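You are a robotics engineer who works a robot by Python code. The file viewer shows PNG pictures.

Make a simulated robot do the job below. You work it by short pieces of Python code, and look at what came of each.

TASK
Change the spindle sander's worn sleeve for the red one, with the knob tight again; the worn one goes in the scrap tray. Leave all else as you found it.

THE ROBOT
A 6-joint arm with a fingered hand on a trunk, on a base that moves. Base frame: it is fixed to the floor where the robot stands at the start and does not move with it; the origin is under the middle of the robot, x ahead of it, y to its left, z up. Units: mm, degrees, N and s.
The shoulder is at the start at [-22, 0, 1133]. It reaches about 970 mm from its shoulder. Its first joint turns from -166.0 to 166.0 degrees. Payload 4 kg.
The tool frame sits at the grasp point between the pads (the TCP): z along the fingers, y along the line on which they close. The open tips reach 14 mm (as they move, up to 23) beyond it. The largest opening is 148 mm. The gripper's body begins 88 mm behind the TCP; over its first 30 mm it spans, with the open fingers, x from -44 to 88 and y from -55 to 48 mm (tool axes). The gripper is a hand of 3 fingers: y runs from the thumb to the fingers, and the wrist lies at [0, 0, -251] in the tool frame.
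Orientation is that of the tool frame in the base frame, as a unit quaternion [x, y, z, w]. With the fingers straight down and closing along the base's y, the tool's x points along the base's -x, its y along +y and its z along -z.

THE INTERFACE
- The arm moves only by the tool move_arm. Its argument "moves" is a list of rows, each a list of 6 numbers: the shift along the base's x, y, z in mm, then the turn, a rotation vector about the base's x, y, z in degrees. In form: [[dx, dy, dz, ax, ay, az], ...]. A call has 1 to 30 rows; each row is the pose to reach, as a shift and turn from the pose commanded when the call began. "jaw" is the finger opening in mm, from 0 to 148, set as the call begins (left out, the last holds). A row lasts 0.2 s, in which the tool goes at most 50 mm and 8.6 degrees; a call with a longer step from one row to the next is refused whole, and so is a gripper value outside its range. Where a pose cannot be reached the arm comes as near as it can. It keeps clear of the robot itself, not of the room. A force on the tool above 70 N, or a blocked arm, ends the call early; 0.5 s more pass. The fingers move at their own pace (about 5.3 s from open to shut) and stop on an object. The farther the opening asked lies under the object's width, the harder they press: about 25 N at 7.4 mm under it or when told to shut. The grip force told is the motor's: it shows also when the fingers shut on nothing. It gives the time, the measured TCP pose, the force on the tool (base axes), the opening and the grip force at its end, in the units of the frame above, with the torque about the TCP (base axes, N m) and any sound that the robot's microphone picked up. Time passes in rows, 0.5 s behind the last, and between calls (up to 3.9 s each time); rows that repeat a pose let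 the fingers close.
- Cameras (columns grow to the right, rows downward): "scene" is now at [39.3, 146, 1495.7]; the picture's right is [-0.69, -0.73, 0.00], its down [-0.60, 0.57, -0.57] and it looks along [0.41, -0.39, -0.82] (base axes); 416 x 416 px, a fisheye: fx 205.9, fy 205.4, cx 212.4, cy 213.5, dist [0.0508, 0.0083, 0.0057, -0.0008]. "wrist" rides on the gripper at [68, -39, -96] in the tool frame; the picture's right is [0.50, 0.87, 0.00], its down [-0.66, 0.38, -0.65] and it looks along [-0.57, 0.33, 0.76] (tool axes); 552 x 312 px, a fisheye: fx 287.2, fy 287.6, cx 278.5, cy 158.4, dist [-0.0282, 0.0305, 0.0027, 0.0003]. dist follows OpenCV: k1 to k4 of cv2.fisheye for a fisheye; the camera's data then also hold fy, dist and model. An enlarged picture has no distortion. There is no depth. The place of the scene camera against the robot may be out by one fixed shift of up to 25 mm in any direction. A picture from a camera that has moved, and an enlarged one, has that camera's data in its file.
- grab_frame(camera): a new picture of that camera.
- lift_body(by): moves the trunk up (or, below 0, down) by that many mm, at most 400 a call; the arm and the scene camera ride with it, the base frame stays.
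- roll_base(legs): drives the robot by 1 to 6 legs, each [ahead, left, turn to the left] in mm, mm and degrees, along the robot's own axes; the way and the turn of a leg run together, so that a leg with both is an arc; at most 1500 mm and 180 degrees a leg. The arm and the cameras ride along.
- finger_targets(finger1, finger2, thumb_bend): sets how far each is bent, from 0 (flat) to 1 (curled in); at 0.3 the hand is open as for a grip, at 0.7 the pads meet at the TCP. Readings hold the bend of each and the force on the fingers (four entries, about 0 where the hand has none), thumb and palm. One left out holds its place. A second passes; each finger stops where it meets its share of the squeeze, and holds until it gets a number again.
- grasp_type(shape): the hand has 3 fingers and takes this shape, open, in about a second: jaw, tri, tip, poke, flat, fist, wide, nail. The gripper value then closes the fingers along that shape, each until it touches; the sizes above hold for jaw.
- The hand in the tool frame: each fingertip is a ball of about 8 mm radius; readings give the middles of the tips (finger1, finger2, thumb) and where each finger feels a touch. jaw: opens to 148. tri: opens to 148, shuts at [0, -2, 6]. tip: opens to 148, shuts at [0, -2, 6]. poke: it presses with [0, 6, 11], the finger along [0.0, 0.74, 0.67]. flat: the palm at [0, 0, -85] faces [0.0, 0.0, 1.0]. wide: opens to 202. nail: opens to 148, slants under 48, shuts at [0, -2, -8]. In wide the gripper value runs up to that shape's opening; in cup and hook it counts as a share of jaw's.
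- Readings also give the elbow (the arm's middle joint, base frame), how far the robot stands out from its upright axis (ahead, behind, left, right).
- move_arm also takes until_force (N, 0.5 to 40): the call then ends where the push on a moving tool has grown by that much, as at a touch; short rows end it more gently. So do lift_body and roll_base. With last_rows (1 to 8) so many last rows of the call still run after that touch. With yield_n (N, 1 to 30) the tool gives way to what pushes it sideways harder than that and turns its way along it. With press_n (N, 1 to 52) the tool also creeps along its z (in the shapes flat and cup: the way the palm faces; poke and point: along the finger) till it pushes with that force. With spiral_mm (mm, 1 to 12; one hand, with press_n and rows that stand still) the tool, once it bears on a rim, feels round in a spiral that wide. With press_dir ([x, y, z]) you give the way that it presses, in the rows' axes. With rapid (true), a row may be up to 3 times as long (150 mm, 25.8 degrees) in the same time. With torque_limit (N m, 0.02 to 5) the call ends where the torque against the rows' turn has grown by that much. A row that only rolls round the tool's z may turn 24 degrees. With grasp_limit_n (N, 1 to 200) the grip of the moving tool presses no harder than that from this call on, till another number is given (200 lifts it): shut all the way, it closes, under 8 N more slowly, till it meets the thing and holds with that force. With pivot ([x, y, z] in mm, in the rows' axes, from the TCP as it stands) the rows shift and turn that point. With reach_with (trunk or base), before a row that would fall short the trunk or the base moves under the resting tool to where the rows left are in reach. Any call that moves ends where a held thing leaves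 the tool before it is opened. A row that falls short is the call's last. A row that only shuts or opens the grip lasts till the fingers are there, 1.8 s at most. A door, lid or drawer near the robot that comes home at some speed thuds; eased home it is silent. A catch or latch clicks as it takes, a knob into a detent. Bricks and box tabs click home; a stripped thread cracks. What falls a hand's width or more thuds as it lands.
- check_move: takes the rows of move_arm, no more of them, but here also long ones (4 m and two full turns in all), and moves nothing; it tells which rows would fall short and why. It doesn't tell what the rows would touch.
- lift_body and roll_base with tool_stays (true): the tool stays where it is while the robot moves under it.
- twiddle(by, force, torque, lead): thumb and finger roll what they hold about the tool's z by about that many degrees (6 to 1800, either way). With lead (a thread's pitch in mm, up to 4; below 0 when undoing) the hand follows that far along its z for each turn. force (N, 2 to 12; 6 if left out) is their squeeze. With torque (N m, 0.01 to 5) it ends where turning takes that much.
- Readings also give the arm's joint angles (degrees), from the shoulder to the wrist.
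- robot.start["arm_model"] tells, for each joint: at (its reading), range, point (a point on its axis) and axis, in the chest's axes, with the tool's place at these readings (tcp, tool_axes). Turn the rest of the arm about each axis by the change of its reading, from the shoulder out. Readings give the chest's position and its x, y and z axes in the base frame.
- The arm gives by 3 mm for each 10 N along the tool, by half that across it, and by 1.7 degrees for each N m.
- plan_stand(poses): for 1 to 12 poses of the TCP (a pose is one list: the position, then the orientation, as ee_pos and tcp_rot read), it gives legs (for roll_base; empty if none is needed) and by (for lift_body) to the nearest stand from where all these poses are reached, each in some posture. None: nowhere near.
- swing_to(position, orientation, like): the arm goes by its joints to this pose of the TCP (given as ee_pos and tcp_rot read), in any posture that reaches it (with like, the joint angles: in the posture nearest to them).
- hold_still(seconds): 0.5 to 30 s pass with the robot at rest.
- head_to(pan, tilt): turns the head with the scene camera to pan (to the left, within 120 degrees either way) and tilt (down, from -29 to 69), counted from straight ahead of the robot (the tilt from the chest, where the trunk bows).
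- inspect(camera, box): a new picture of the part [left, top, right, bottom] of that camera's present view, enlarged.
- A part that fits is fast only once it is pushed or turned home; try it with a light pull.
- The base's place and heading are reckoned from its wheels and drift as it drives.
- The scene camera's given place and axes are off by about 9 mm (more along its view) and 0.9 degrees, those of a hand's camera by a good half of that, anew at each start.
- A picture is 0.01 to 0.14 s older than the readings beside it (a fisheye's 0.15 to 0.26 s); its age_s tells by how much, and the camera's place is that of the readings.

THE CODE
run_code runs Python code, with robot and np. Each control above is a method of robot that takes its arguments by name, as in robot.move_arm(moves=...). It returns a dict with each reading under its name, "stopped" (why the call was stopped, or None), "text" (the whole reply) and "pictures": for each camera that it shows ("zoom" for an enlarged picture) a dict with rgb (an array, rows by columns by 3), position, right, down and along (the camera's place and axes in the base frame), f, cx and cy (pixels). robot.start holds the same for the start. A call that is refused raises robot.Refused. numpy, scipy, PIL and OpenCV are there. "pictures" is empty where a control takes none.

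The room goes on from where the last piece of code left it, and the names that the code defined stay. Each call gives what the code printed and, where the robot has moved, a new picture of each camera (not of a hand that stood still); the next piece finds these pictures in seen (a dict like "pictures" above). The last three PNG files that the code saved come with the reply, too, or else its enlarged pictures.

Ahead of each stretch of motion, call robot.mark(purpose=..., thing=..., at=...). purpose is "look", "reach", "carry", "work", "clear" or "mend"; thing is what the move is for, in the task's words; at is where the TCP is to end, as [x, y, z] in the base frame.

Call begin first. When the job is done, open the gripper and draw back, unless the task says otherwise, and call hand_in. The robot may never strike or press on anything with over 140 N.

Request:
begin()

```text
The code runs in /workdir/runs/start0.
time_s: 0.0
ee_pos: [280.2, -284.6, 1187.8]
tcp_rot: [-0.001, 1.0, -0.001, -0.001]
ft_force: [0.1, 0.4, 0.1]
torque: [0.02, -0.02, 0.0]
finger_gap: 148.0
grasp_force: 0.0
shape: jaw
bend: [0.3, 0.3, 0.3]
finger forces: [0.0, 0.0, 0.0, 0.0, 0.0, 0.0]
fingertips: [[71.6, 41.4, 5.9], [-71.1, 40.7, 5.4], [0.0, -81.9, 6.0]]
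joint angles: [47.4, 0.5, 0.0, 101.3, 5.5, 73.4, -138.8]
elbow: [51.0, -31.9, 1499.7]
trunk travel left (down, up): [-282.0, 35.0]
robot x, y, heading: [-1.9, 2.3, 0.0]
stands out: [363.0, 272.0, 351.0, 376.0]
chest position: [-51.1, 0.2, 1137.5]
chest axes: [[0.9923, 0.0, -0.1242], [0.0, 1.0, 0.0], [0.1242, 0.0, 0.9923]]
head pan, tilt: [-43.5, 55.5]
at 0 s; pictures: scene, wrist
```

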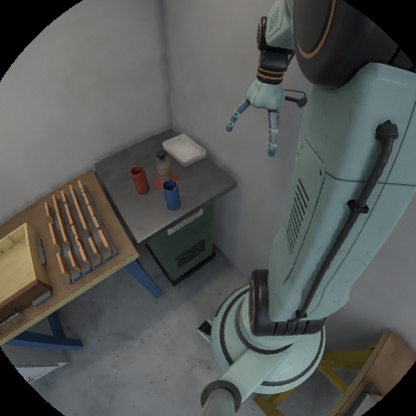

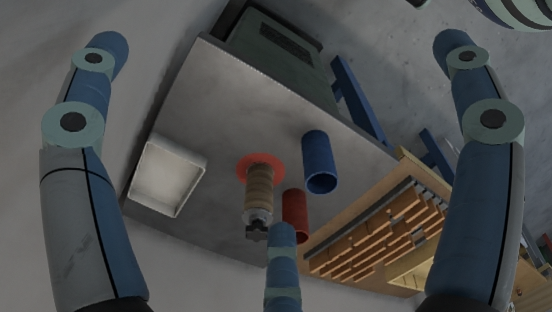

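```python
import numpy as np, cv2
from PIL import Image
s=robot.start
print({k:v for k,v in s.items() if k not in('pictures','text')})
for c,p in s['pictures'].items():
    print(c,{k:v for k,v in p.items() if k!='rgb'})
z1=robot.inspect(camera='scene',box=[115,125,215,225])
print(z1['text'])
print({k:v for k,v in z1['pictures']['zoom'].items() if k!='rgb'}, z1['pictures']['zoom']['rgb'].shape)
z2=robot.inspect(camera='wrist',box=[215,120,355,260])
print({k:v for k,v in z2['pictures']['zoom'].items() if k!='rgb'}, z2['pictures']['zoom']['rgb'].shape)
z3=robot.inspect(camera='scene',box=[85,115,255,295])
```

```text
{'stopped': None, 'time_s': 0.0, 'ee_pos': [280.2, -284.6, 1187.8], 'tcp_rot': [-0.001, 1.0, -0.001, -0.001], 'ft_force': [0.1, 0.4, 0.1], 'torque': [0.02, -0.02, 0.0], 'finger_gap': 148.0, 'grasp_force': 0.0, 'shape': 'jaw', 'bend': [0.3, 0.3, 0.3], 'finger forces': [0.0, 0.0, 0.0, 0.0, 0.0, 0.0], 'fingertips': [[71.6, 41.4, 5.9], [-71.1, 40.7, 5.4], [0.0, -81.9, 6.0]], 'joint angles': [47.4, 0.5, 0.0, 101.3, 5.5, 73.4, -138.8], 'elbow': [51.0, -31.9, 1499.7], 'trunk travel left (down, up)': [-282.0, 35.0], 'robot x, y, heading': [-1.9, 2.3, 0.0], 'stands out': [363.0, 272.0, 351.0, 376.0], 'chest position': [-51.1, 0.2, 1137.5], 'chest axes': [[0.9923, 0.0, -0.1242], [0.0, 1.0, 0.0], [0.1242, 0.0, 0.9923]], 'head pan, tilt': [-43.5, 55.5], 'arm_model': {'at': [47.43, 0.49, 0.0, 101.34, 5.46, 73.4, -138.78], 'range': [[-164.0, 164.0], [-84.0, 118.0], [0.0, 0.0], [2.0, 147.0], [-164.0, 164.0], [-115.0, 115.0], [-172.0, 172.0]], 'point': [[30.0, 0.0, -167.5], [30.0, 0.0, 0.0], [30.7, -0.7, 112.3], [57.9, -30.4, 374.1], [136.4, -115.8, 388.6], [292.0, -285.2, 340.4], [300.7, -285.2, 271.0]], 'axis': [[0.0, 0.0, -1.0], [0.7365, 0.6765, 0.0], [0.0, 0.0, 0.0], [0.7365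, 0.6765, 0.0], [0.6621, -0.7208, -0.205], [0.7463, 0.659, 0.0931], [0.124, -0.0002, -0.9923]], 'slides': [False, False, False, False, False, False, False], 'tcp': [323.1, -285.3, 91.7], 'tool_axes': [[-0.9923, -0.0002, -0.124], [-0.0002, 1.0, -0.0003], [0.124, -0.0002, -0.9923]]}}
scene {'position': array([  39.3,  146. , 1495.7]), 'right': array([-0.688 , -0.7257,  0.    ]), 'down': array([-0.5978,  0.5667, -0.567 ]), 'along': array([ 0.4114, -0.3901, -0.8237]), 'f': 205.9, 'cx': 212.4, 'cy': 213.5, 'fy': 205.4, 'dist': array([ 0.0508,  0.0083,  0.0057, -0.0008]), 'model': 'fisheye', 'age_s': 0.191}
wrist {'position': array([ 211.9, -323.8, 1282.8]), 'right': array([-5.004e-01,  8.658e-01, -4.000e-04]), 'down': array([0.6552, 0.379 , 0.6535]), 'along': array([ 0.5659,  0.3267, -0.7569]), 'f': 287.2, 'cx': 278.5, 'cy': 158.4, 'fy': 287.6, 'dist': array([-0.0282,  0.0305,  0.0027,  0.0003]), 'model': 'fisheye', 'age_s': 0.186}
3.69 times; it has an f, cx and cy of its own
{'position': array([  39.3,  146. , 1495.7]), 'right': array([-0.688 , -0.7257,  0.    ]), 'down': array([-0.5978,  0.5667, -0.567 ]), 'along': array([ 0.4114, -0.3901, -0.8237]), 'f': 759.1, 'cx': 405.9, 'cy': 370.1, 'age_s': 0.191} (416, 416, 3)
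{'position': array([ 211.9, -323.8, 1282.8]), 'right': array([-5.004e-01,  8.658e-01, -4.000e-04]), 'down': array([0.6552, 0.379 , 0.6535]), 'along': array([ 0.5659,  0.3267, -0.7569]), 'f': 1056.2, 'cx': 249.1, 'cy': 147.8, 'age_s': 0.186} (552, 552, 3)
at 0 s; pictures: 002_zoom.png, 003_zoom.png, 004_zoom.png
```

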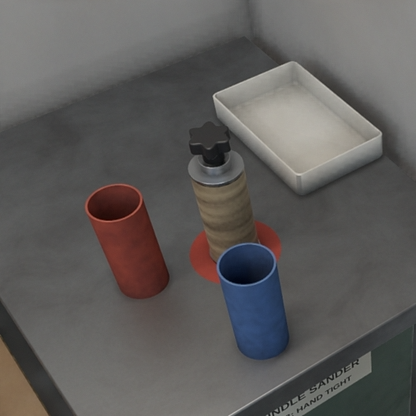

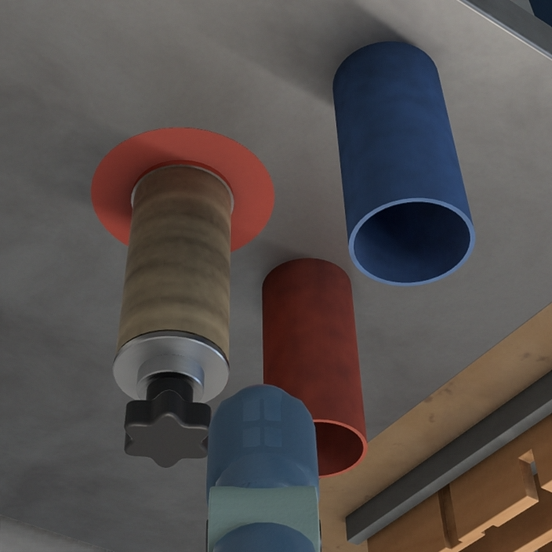

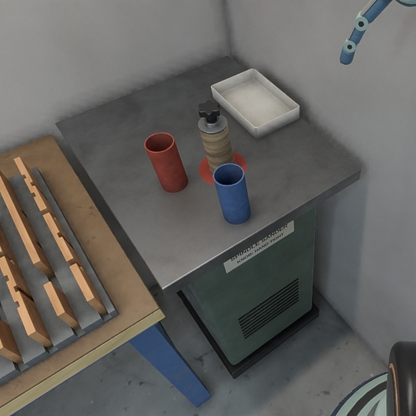

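```python
za=robot.inspect(camera='scene',box=[163,200,208,235])
zb=robot.inspect(camera='scene',box=[148,146,180,178])
zc=robot.inspect(camera='wrist',box=[232,196,284,248])
for z in (za,zb,zc):
    print(z['text'],{k:v for k,v in z['pictures']['zoom'].items() if k!='rgb'}, z['pictures']['zoom']['rgb'].shape)
for n,z in zip('abc',(za,zb,zc)):
    im=Image.fromarray(z['pictures']['zoom']['rgb']); im=im.resize((im.width*2,im.height*2),Image.LANCZOS); im.save(f'z{n}.png')
```

```text
7.54 times; it has an f, cx and cy of its own {'position': array([  39.3,  146. , 1495.7]), 'right': array([-0.688 , -0.7257,  0.    ]), 'down': array([-0.5978,  0.5667, -0.567 ]), 'along': array([ 0.4114, -0.3901, -0.8237]), 'f': 1551.9, 'cx': 414.4, 'cy': 176.8, 'age_s': 0.191} (416, 416, 3)
7.54 times; it has an f, cx and cy of its own {'position': array([  39.3,  146. , 1495.7]), 'right': array([-0.688 , -0.7257,  0.    ]), 'down': array([-0.5978,  0.5667, -0.567 ]), 'along': array([ 0.4114, -0.3901, -0.8237]), 'f': 1551.9, 'cx': 589.6, 'cy': 615.0, 'age_s': 0.191} (416, 416, 3)
7.17 times; it has an f, cx and cy of its own {'position': array([ 211.9, -323.8, 1282.8]), 'right': array([-5.004e-01,  8.658e-01, -4.000e-04]), 'down': array([0.6552, 0.379 , 0.6535]), 'along': array([ 0.5659,  0.3267, -0.7569]), 'f': 2059.2, 'cx': 429.8, 'cy': -195.5, 'age_s': 0.186} (552, 552, 3)
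at 0 s; pictures: za.png, zb.png, zc.png
```

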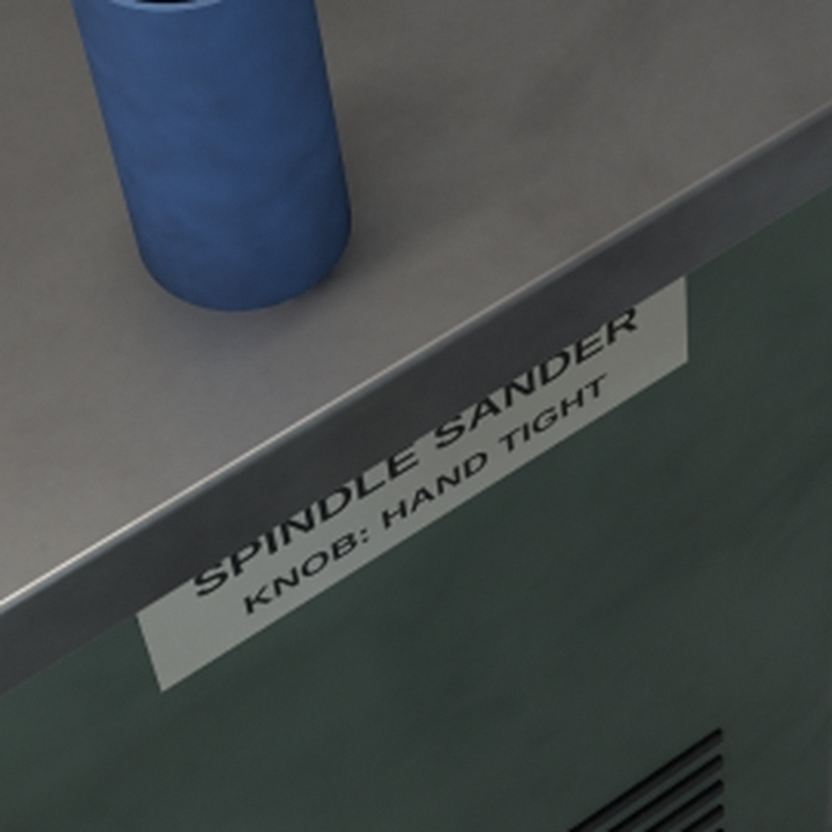

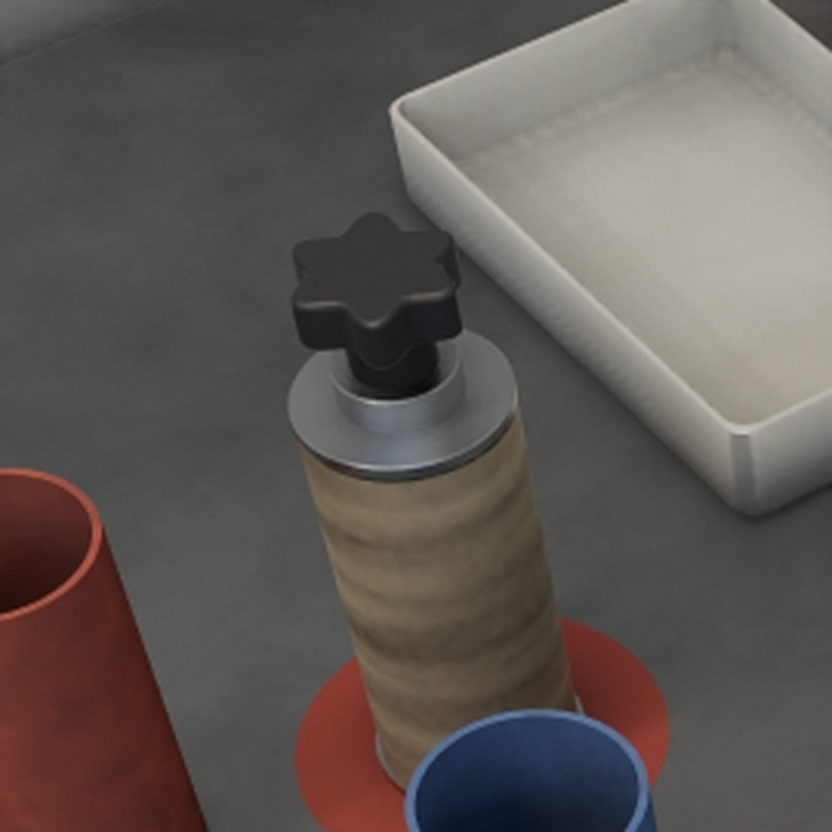

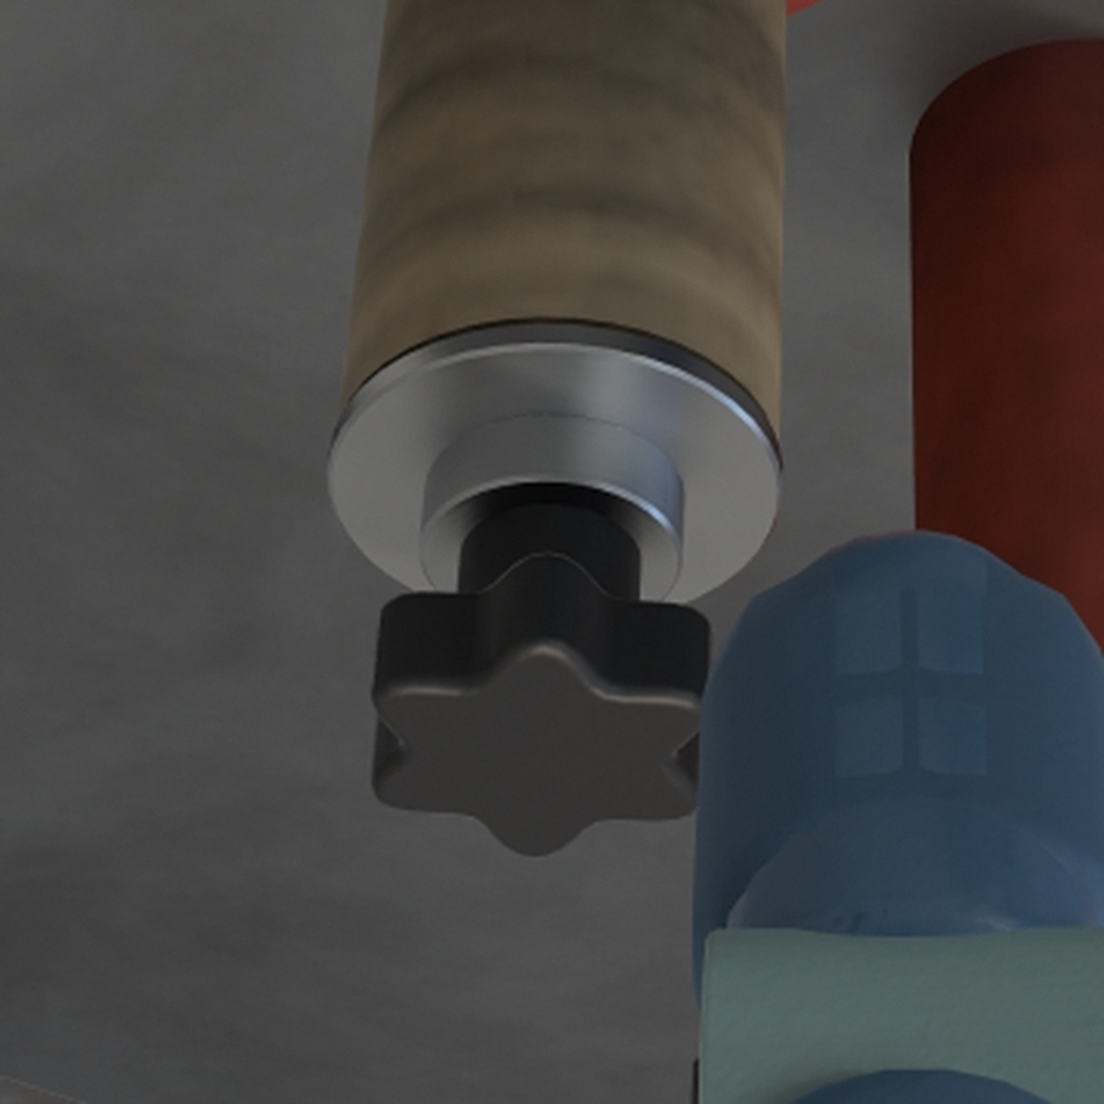

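```python
from scipy.spatial.transform import Rotation as R
from scipy.optimize import least_squares
np.set_printoptions(precision=2,suppress=True)
def camR(p):
    M=np.array([p['right'],p['down'],p['along']],float).T
    u,_,vt=np.linalg.svd(M); return u@vt
def ray(p,u,v):
    if p.get('model')=='fisheye':
        K=np.array([[p['f'],0,p['cx']],[0,p['fy'],p['cy']],[0,0,1.]])
        x,y=cv2.fisheye.undistortPoints(np.array([[[u,v]]],float),K,np.array(p['dist'],float))[0,0]
    else:
        x=(u-p['cx'])/p['f']; y=(v-p['cy'])/p.get('fy',p['f'])
    d=camR(p)@np.array([x,y,1.]); return np.array(p['position'],float), d/np.linalg.norm(d)
def proj(p,X):
    X=np.atleast_2d(np.array(X,float)); c=(X-p['position'])@camR(p)
    if p.get('model')=='fisheye':
        K=np.array([[p['f'],0,p['cx']],[0,p['fy'],p['cy']],[0,0,1.]])
        return cv2.fisheye.distortPoints((c[:,:2]/c[:,2:])[None],K,np.array(p['dist'],float))[0]
    return np.c_[p['cx']+p['f']*c[:,0]/c[:,2],p['cy']+p.get('fy',p['f'])*c[:,1]/c[:,2]]
def tri(*rs):
    A=np.zeros((3,3));b=np.zeros(3)
    for o,d in rs:
        P=np.eye(3)-np.outer(d,d);A+=P;b+=P@o
    X=np.linalg.solve(A,b)
    return X,[round(float(np.linalg.norm(np.cross(X-o,d))),1) for o,d in rs]
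def onz(r,z):
    o,d=r; return o+d*(z-o[2])/d[2]
Z=lambda z:z['pictures']['zoom']
S1,W1,S3=Z(z1),Z(z2),Z(z3); SB,WC=Z(zb),Z(zc)
S0,W0=s['pictures']['scene'],s['pictures']['wrist']
print('knob top',tri(ray(SB,376/2,270/2),ray(WC,538/2,750/2)))
print('washer',tri(ray(SB,403/2,398/2),ray(WC,555/2,478/2)))
print('blue top',tri(ray(S1,247,263.5),ray(W1,411,242)))
print('ring',tri(ray(S1,236,252),ray(W1,183,192)))
print('red top',tri(ray(S1,114,203),ray(W1,315,448)))
for nm,a,b in [('tray near-right',(382,134),(153,131)),('tray near-left',(299,177),(208,159)),('tray far-left',(213,94),(175,218)),('tray far-right',(294,61),(127,197))]:
    print(nm,tri(ray(S1,*a),ray(W0,*b)))
print('table corner',tri(ray(S3,360,168),ray(W0,198,36)))
```

```text
knob top (array([ 619.28, -138.95,  997.  ]), [10.1, 10.1])
washer (array([ 620.7 , -138.74,  955.74]), [11.0, 11.0])
blue top (array([488.7 , -83.26, 951.78]), [13.7, 13.7])
ring (array([ 621.79, -138.76,  824.82]), [13.5, 13.5])
red top (array([649.05, -33.62, 951.93]), [12.2, 12.2])
tray near-right (array([ 629.17, -387.79,  847.38]), [21.8, 21.8])
tray near-left (array([ 638.57, -257.28,  848.84]), [21.1, 21.1])
tray far-left (array([ 849.25, -270.56,  861.8 ]), [9.3, 9.3])
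tray far-right (array([ 855.42, -409.87,  848.51]), [5.9, 5.9])
table corner (array([ 406.56, -371.68,  823.93]), [15.9, 15.9])
at 0 s; pictures: none, as the robot has not moved
```

```python
q0=[0,1,0,0]
poses=[[620,-140,995]+q0,[620,-140,1120]+q0,[650,-35,935]+q0,[650,-35,1100]+q0,[700,-330,960]+q0,[520,-270,850]+q0]
print(robot.plan_stand(poses=poses))
print(robot.plan_stand(poses=poses[:4]))
g=robot.grab_frame(camera='scene')['pictures']['scene']
im=Image.fromarray(g['rgb']).resize((1248,1248),Image.LANCZOS); im.save('big.png')
zd=robot.inspect(camera='scene',box=[140,220,330,400])
ze=robot.inspect(camera='scene',box=[215,70,315,170])
for n,z in zip('de',(zd,ze)):
    im=Image.fromarray(z['pictures']['zoom']['rgb']); im=im.resize((im.width*2,im.height*2),Image.LANCZOS); im.save(f'z{n}.png')
for nm,uv,z in [('tbl FL',(163,287),826),('tbl FR',(360,166),826),('tbl BL',(56,123),826),('tbl BR',(231,54),826),('plinth L',(235,378),0),('plinth R',(319,314),0)]:
    print(nm,onz(ray(S3,*uv),z))
```

```text
{'stopped': None, 'text': 'legs: [[150.0, -75.0, 0.0]]\nby: 0.0', 'legs': [[150.0, -75.0, 0.0]], 'by': 0.0, 'pictures': {}}
{'stopped': None, 'text': 'legs: [[150.0, 0.0, 0.0]]\nby: 0.0', 'legs': [[150.0, 0.0, 0.0]], 'by': 0.0, 'pictures': {}}
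tbl FL [470.83 118.93 826.  ]
tbl FR [ 427.09 -374.64  826.  ]
tbl BL [1052.94   71.04  826.  ]
tbl BR [ 994.21 -431.28  826.  ]
plinth L [503.85  90.65   0.  ]
plinth R [ 470.87 -302.81    0.  ]
at 0 s; pictures: scene, wrist, big.png, zd.png, ze.png
```

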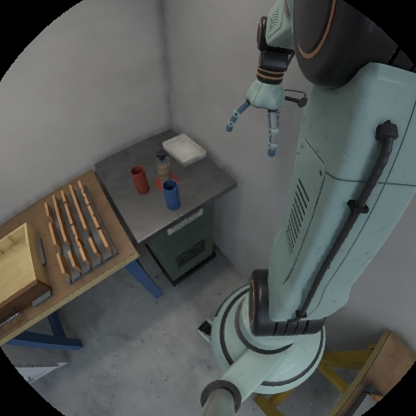

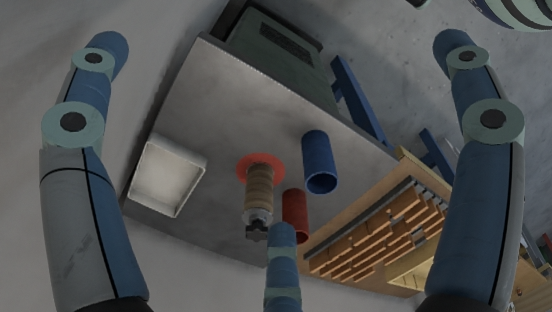

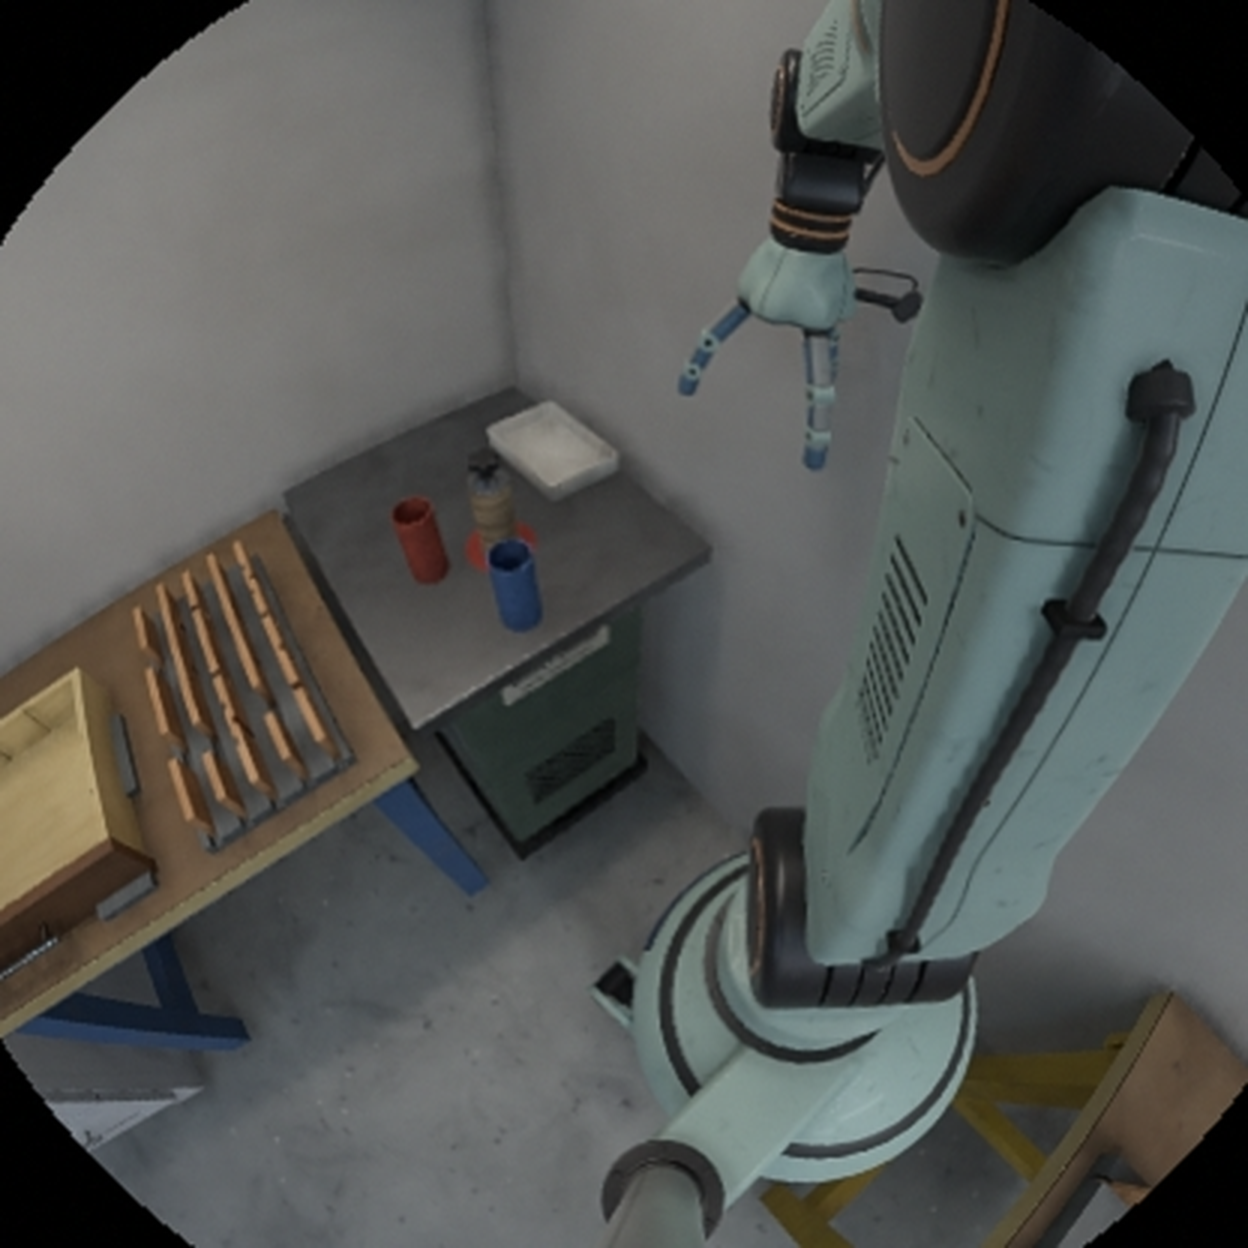

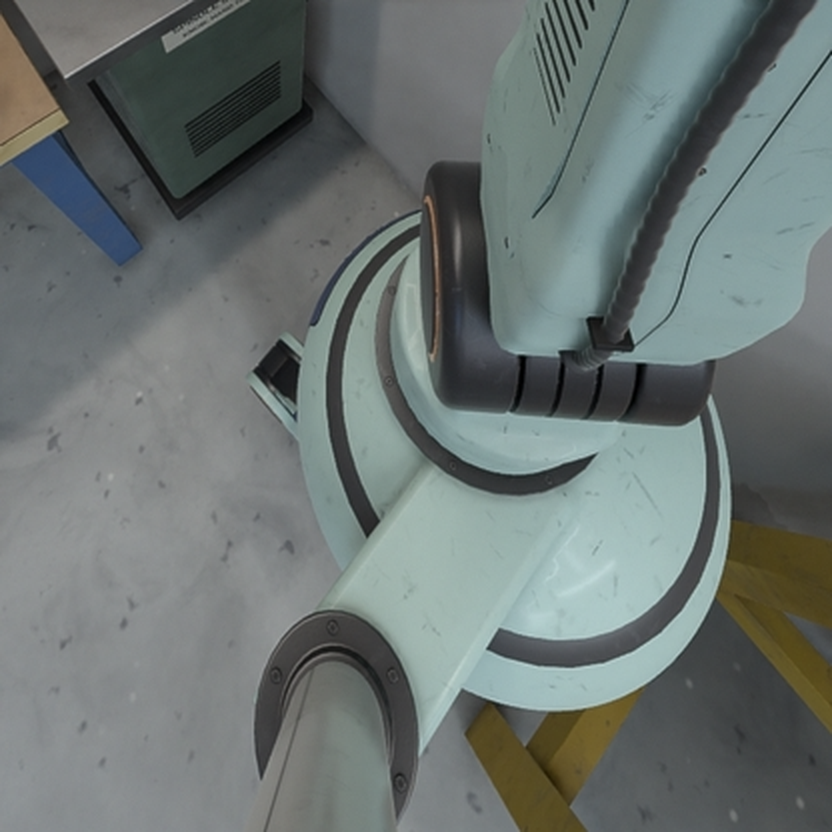

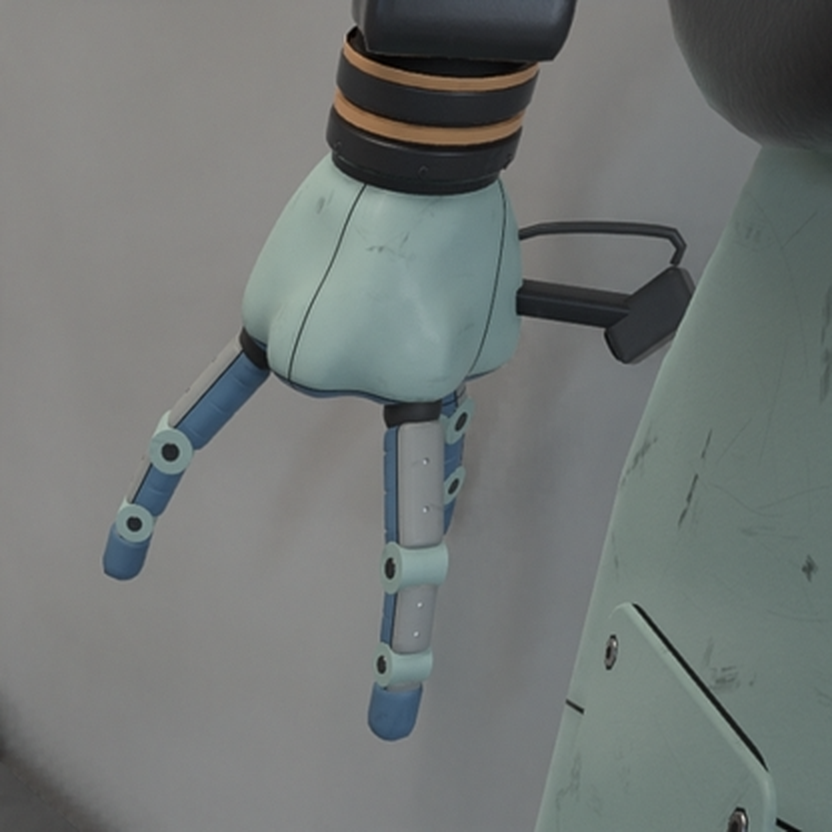

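```python
SD,SE=Z(zd),Z(ze)
def tips(r):
    return np.array(r['ee_pos'])+R.from_quat(r['tcp_rot']).apply(np.array(r['fingertips']))
T=tips(s); print(T)
print('scene proj',proj(SE,T)*2,' seen: f1 (392,717) f2 (123,560)')
print('wrist proj',proj(W0,T))
for nm,uv,z in [('caster',(248,375),60),('caster',(285,333),60),('base front',(330,270),280),('base',(420,210),280),('base',(298,400),280),('base',(560,710),280),('base',(732,500),280),('bench leg',(122,265),0),('bench leg',(143,250),0),('plinth',(178,218),0),('plinth',(313,118),0),('wall',(415,198),0),('wall',(330,115),0)]:
    print(nm,onz(ray(SD,uv[0]/2,uv[1]/2),z))
print('bench corner',onz(ray(S0,415/3,765/3),800))
for nm,uv,z in [('tbl FR',(198,36),826),('tbl BR',(124,214),826),('tbl FL',(399,161),826),('bench',(402,147),800),('plinth',(323,47),0),('caster',(418,7),60),('base',(500,25),280)]:
    print('w',nm,onz(ray(W0,*uv),z))
zs=[robot.inspect(camera='wrist',box=b) for b in ([70,20,150,100],[420,15,500,95],[250,210,315,275])]
for z in zs: print(proj(Z(z),T))
```

```text
[[ 208.51 -243.36 1181.96]
 [ 351.21 -243.77 1182.18]
 [ 280.35 -366.51 1181.96]]
scene proj [[447.25 725.07]
 [173.61 567.5 ]
 [476.51 524.95]]  seen: f1 (392,717) f2 (123,560)
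wrist proj [[449.08  68.35]
 [277.92 244.22]
 [108.69  69.47]]
caster [159.75 174.5   60.  ]
caster [163.05  73.91  60.  ]
base front [161.56 -40.37 280.  ]
base [ 119.   -236.94  280.  ]
base [ 59.84 134.03 280.  ]
base [-421.94  117.4   280.  ]
base [-478.88 -252.36  280.  ]
bench leg [512.8  242.65   0.  ]
bench leg [506.57 190.82   0.  ]
plinth [508.21  92.05   0.  ]
plinth [ 469.65 -302.28    0.  ]
wall [ 163.22 -337.57    0.  ]
wall [ 445.89 -339.      0.  ]
bench corner [440.59 149.27 800.  ]
w tbl FR [ 389.25 -374.93  826.  ]
w tbl BR [ 967.51 -411.84  826.  ]
w tbl FL [423.65 113.26 826.  ]
w bench [400.96 112.83 800.  ]
w plinth [477.13  67.4    0.  ]
w caster [ 51.22 296.14  60.  ]
w base [-129.03  538.54  280.  ]
[[1864.84  349.25]
 [1086.22 1096.1 ]
 [ 317.52  355.29]]
[[  158.93   381.15]
 [ -555.19  1066.14]
 [-1260.22   386.69]]
[[ 1704.64 -1127.51]
 [  240.41   276.98]
 [-1205.16 -1116.16]]
at 0 s; pictures: 014_zoom.png, 015_zoom.png, 016_zoom.png
```

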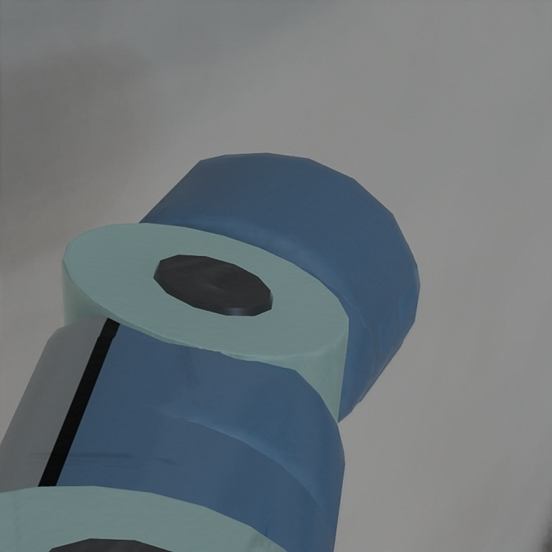

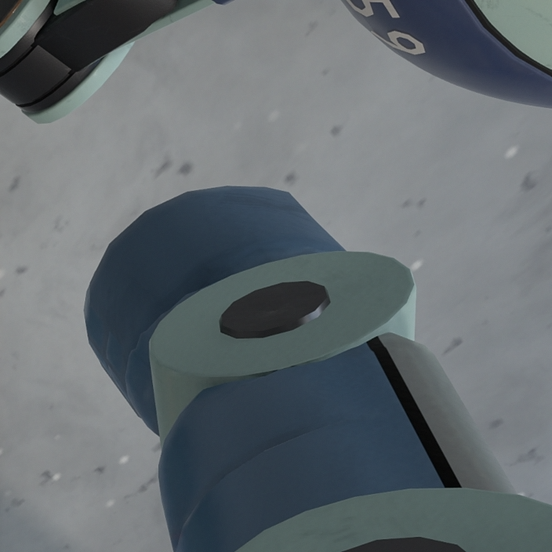

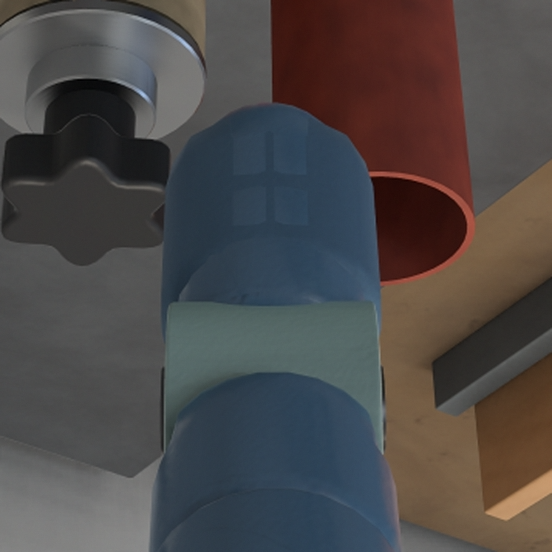

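```python
zw=robot.inspect(camera='wrist',box=[170,0,270,70])
zt=robot.inspect(camera='wrist',box=[105,115,225,235])
WT=Z(zt)
for uv in [(153,131),(208,159),(175,218),(127,197)]: print(onz(ray(W0,*uv),860))
p0=np.array(s['ee_pos'])
for P in ([690,-325,950],[690,-325,1050],[620,-140,1130],[650,-35,1130],[500,-270,845]):
    d=np.array(P)-[170,0,0]-p0
    print(P,robot.check_move(moves=[list(d)+[0,0,0]])['text'])
```

```text
[ 588.77 -385.39  860.  ]
[ 599.71 -262.08  860.  ]
[ 835.49 -270.15  860.  ]
[ 828.31 -405.82  860.  ]
[690, -325, 950] every row is in reach
fingertips at the last pose, as now bent (base frame): [[449.0, -285.0, 944.0], [591.0, -285.0, 944.0], [520.0, -408.0, 944.0]]
[690, -325, 1050] every row is in reach
fingertips at the last pose, as now bent (base frame): [[449.0, -285.0, 1044.0], [591.0, -285.0, 1044.0], [520.0, -408.0, 1044.0]]
[620, -140, 1130] every row is in reach
fingertips at the last pose, as now bent (base frame): [[379.0, -100.0, 1124.0], [521.0, -100.0, 1124.0], [450.0, -223.0, 1124.0]]
[650, -35, 1130] every row is in reach
fingertips at the last pose, as now bent (base frame): [[409.0, 5.0, 1124.0], [551.0, 5.0, 1124.0], [480.0, -118.0, 1124.0]]
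[500, -270, 845] every row is in reach
fingertips at the last pose, as now bent (base frame): [[259.0, -230.0, 839.0], [401.0, -230.0, 839.0], [330.0, -353.0, 839.0]]
at 0 s; pictures: scene, wrist, 017_zoom.png, 018_zoom.png
```

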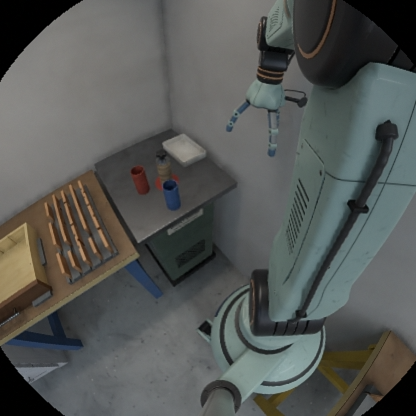

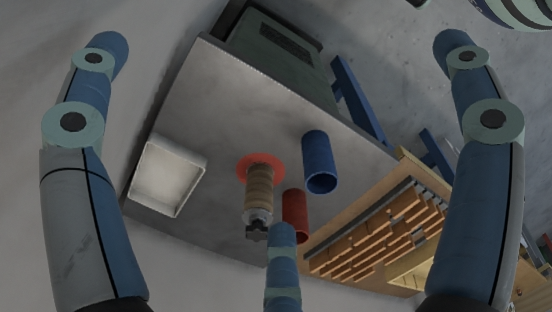

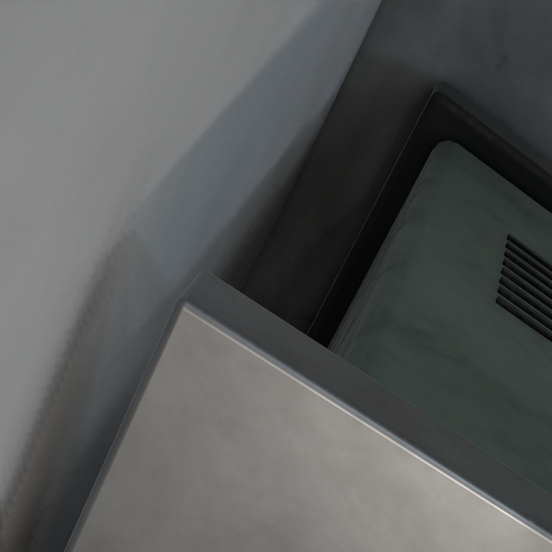

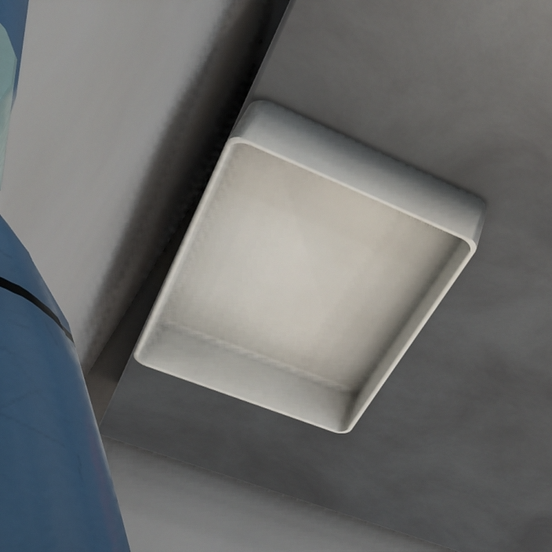

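```python
WW=Z(zw)
w1,w2=onz(ray(WW,381,2),0),onz(ray(WW,245,285),0); print('wall',w1,w2)
assert max(w1[1],w2[1])<-385
robot.mark(purpose='reach',thing='knob',at=[450,-275,1188])
r=robot.roll_base(legs=[[170,10,0]])
print(r['text'])
```

```text
wall [ 413.63 -404.02    0.  ] [ 670.86 -424.1     0.  ]
time_s: 1.8
ee_pos: [452.8, -274.0, 1187.6]
tcp_rot: [-0.001, 1.0, -0.001, -0.001]
ft_force: [1.4, -0.6, -0.1]
torque: [-0.03, 0.02, 0.0]
finger_gap: 148.0
grasp_force: 0.0
shape: jaw
bend: [0.3, 0.3, 0.3]
finger forces: [0.1, 0.0, 0.1, 0.0, 0.1, 0.0]
fingertips: [[71.6, 41.4, 5.9], [-71.1, 40.7, 5.4], [0.0, -81.9, 6.0]]
joint angles: [47.4, 0.5, 0.0, 101.3, 5.5, 73.4, -138.8]
elbow: [222.8, -18.9, 1497.7]
trunk travel left (down, up): [-282.0, 35.0]
robot x, y, heading: [170.9, 8.4, 0.1]
stands out: [364.0, 272.0, 351.0, 376.0]
chest position: [120.2, 10.6, 1137.1]
chest axes: [[0.9922, 0.0013, -0.1249], [-0.0013, 1.0, -0.0001], [0.1249, 0.0003, 0.9922]]
head pan, tilt: [-43.5, 55.5]
at 2 s; pictures: scene, wrist
```

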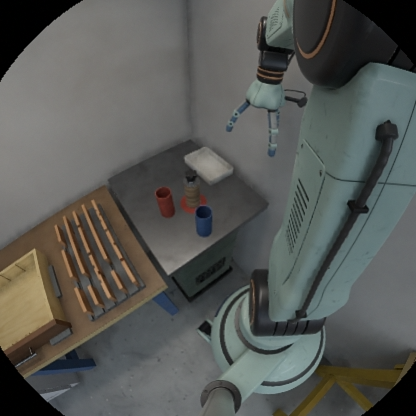

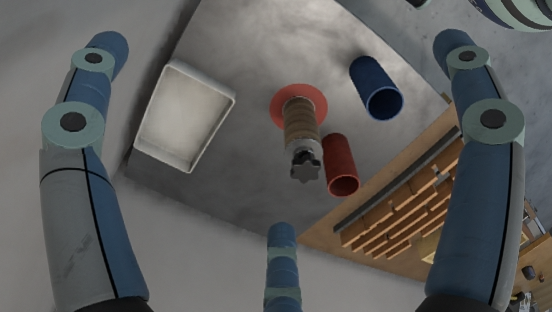

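```python
PIC={}
last=r
def snap(name,cam,box,scale=2):
    z=robot.inspect(camera=cam,box=[int(round(b)) for b in box]); p=dict(Z(z)); p['cam']=cam
    p['ee']=np.array(last['ee_pos']); p['q']=np.array(last['tcp_rot']); PIC[name]=p
    im=Image.fromarray(p['rgb']); im.resize((im.width*scale,im.height*scale),Image.LANCZOS).save(name+'.png'); return p
for n,p,c in (('S1',S1,'scene'),('W1',W1,'wrist'),('SB',SB,'scene'),('WC',WC,'wrist'),('SE',SE,'scene')):
    p=dict(p);p['cam']=c;p['ee']=np.array(s['ee_pos']);p['q']=np.array(s['tcp_rot']);PIC[n]=p
snap('w2a','wrist',[262,48,412,202])
snap('w2b','wrist',[275,128,335,188])
snap('s2a','scene',[150,165,225,240])
```

```text
at 2 s; pictures: w2a.png, w2b.png, s2a.png
```

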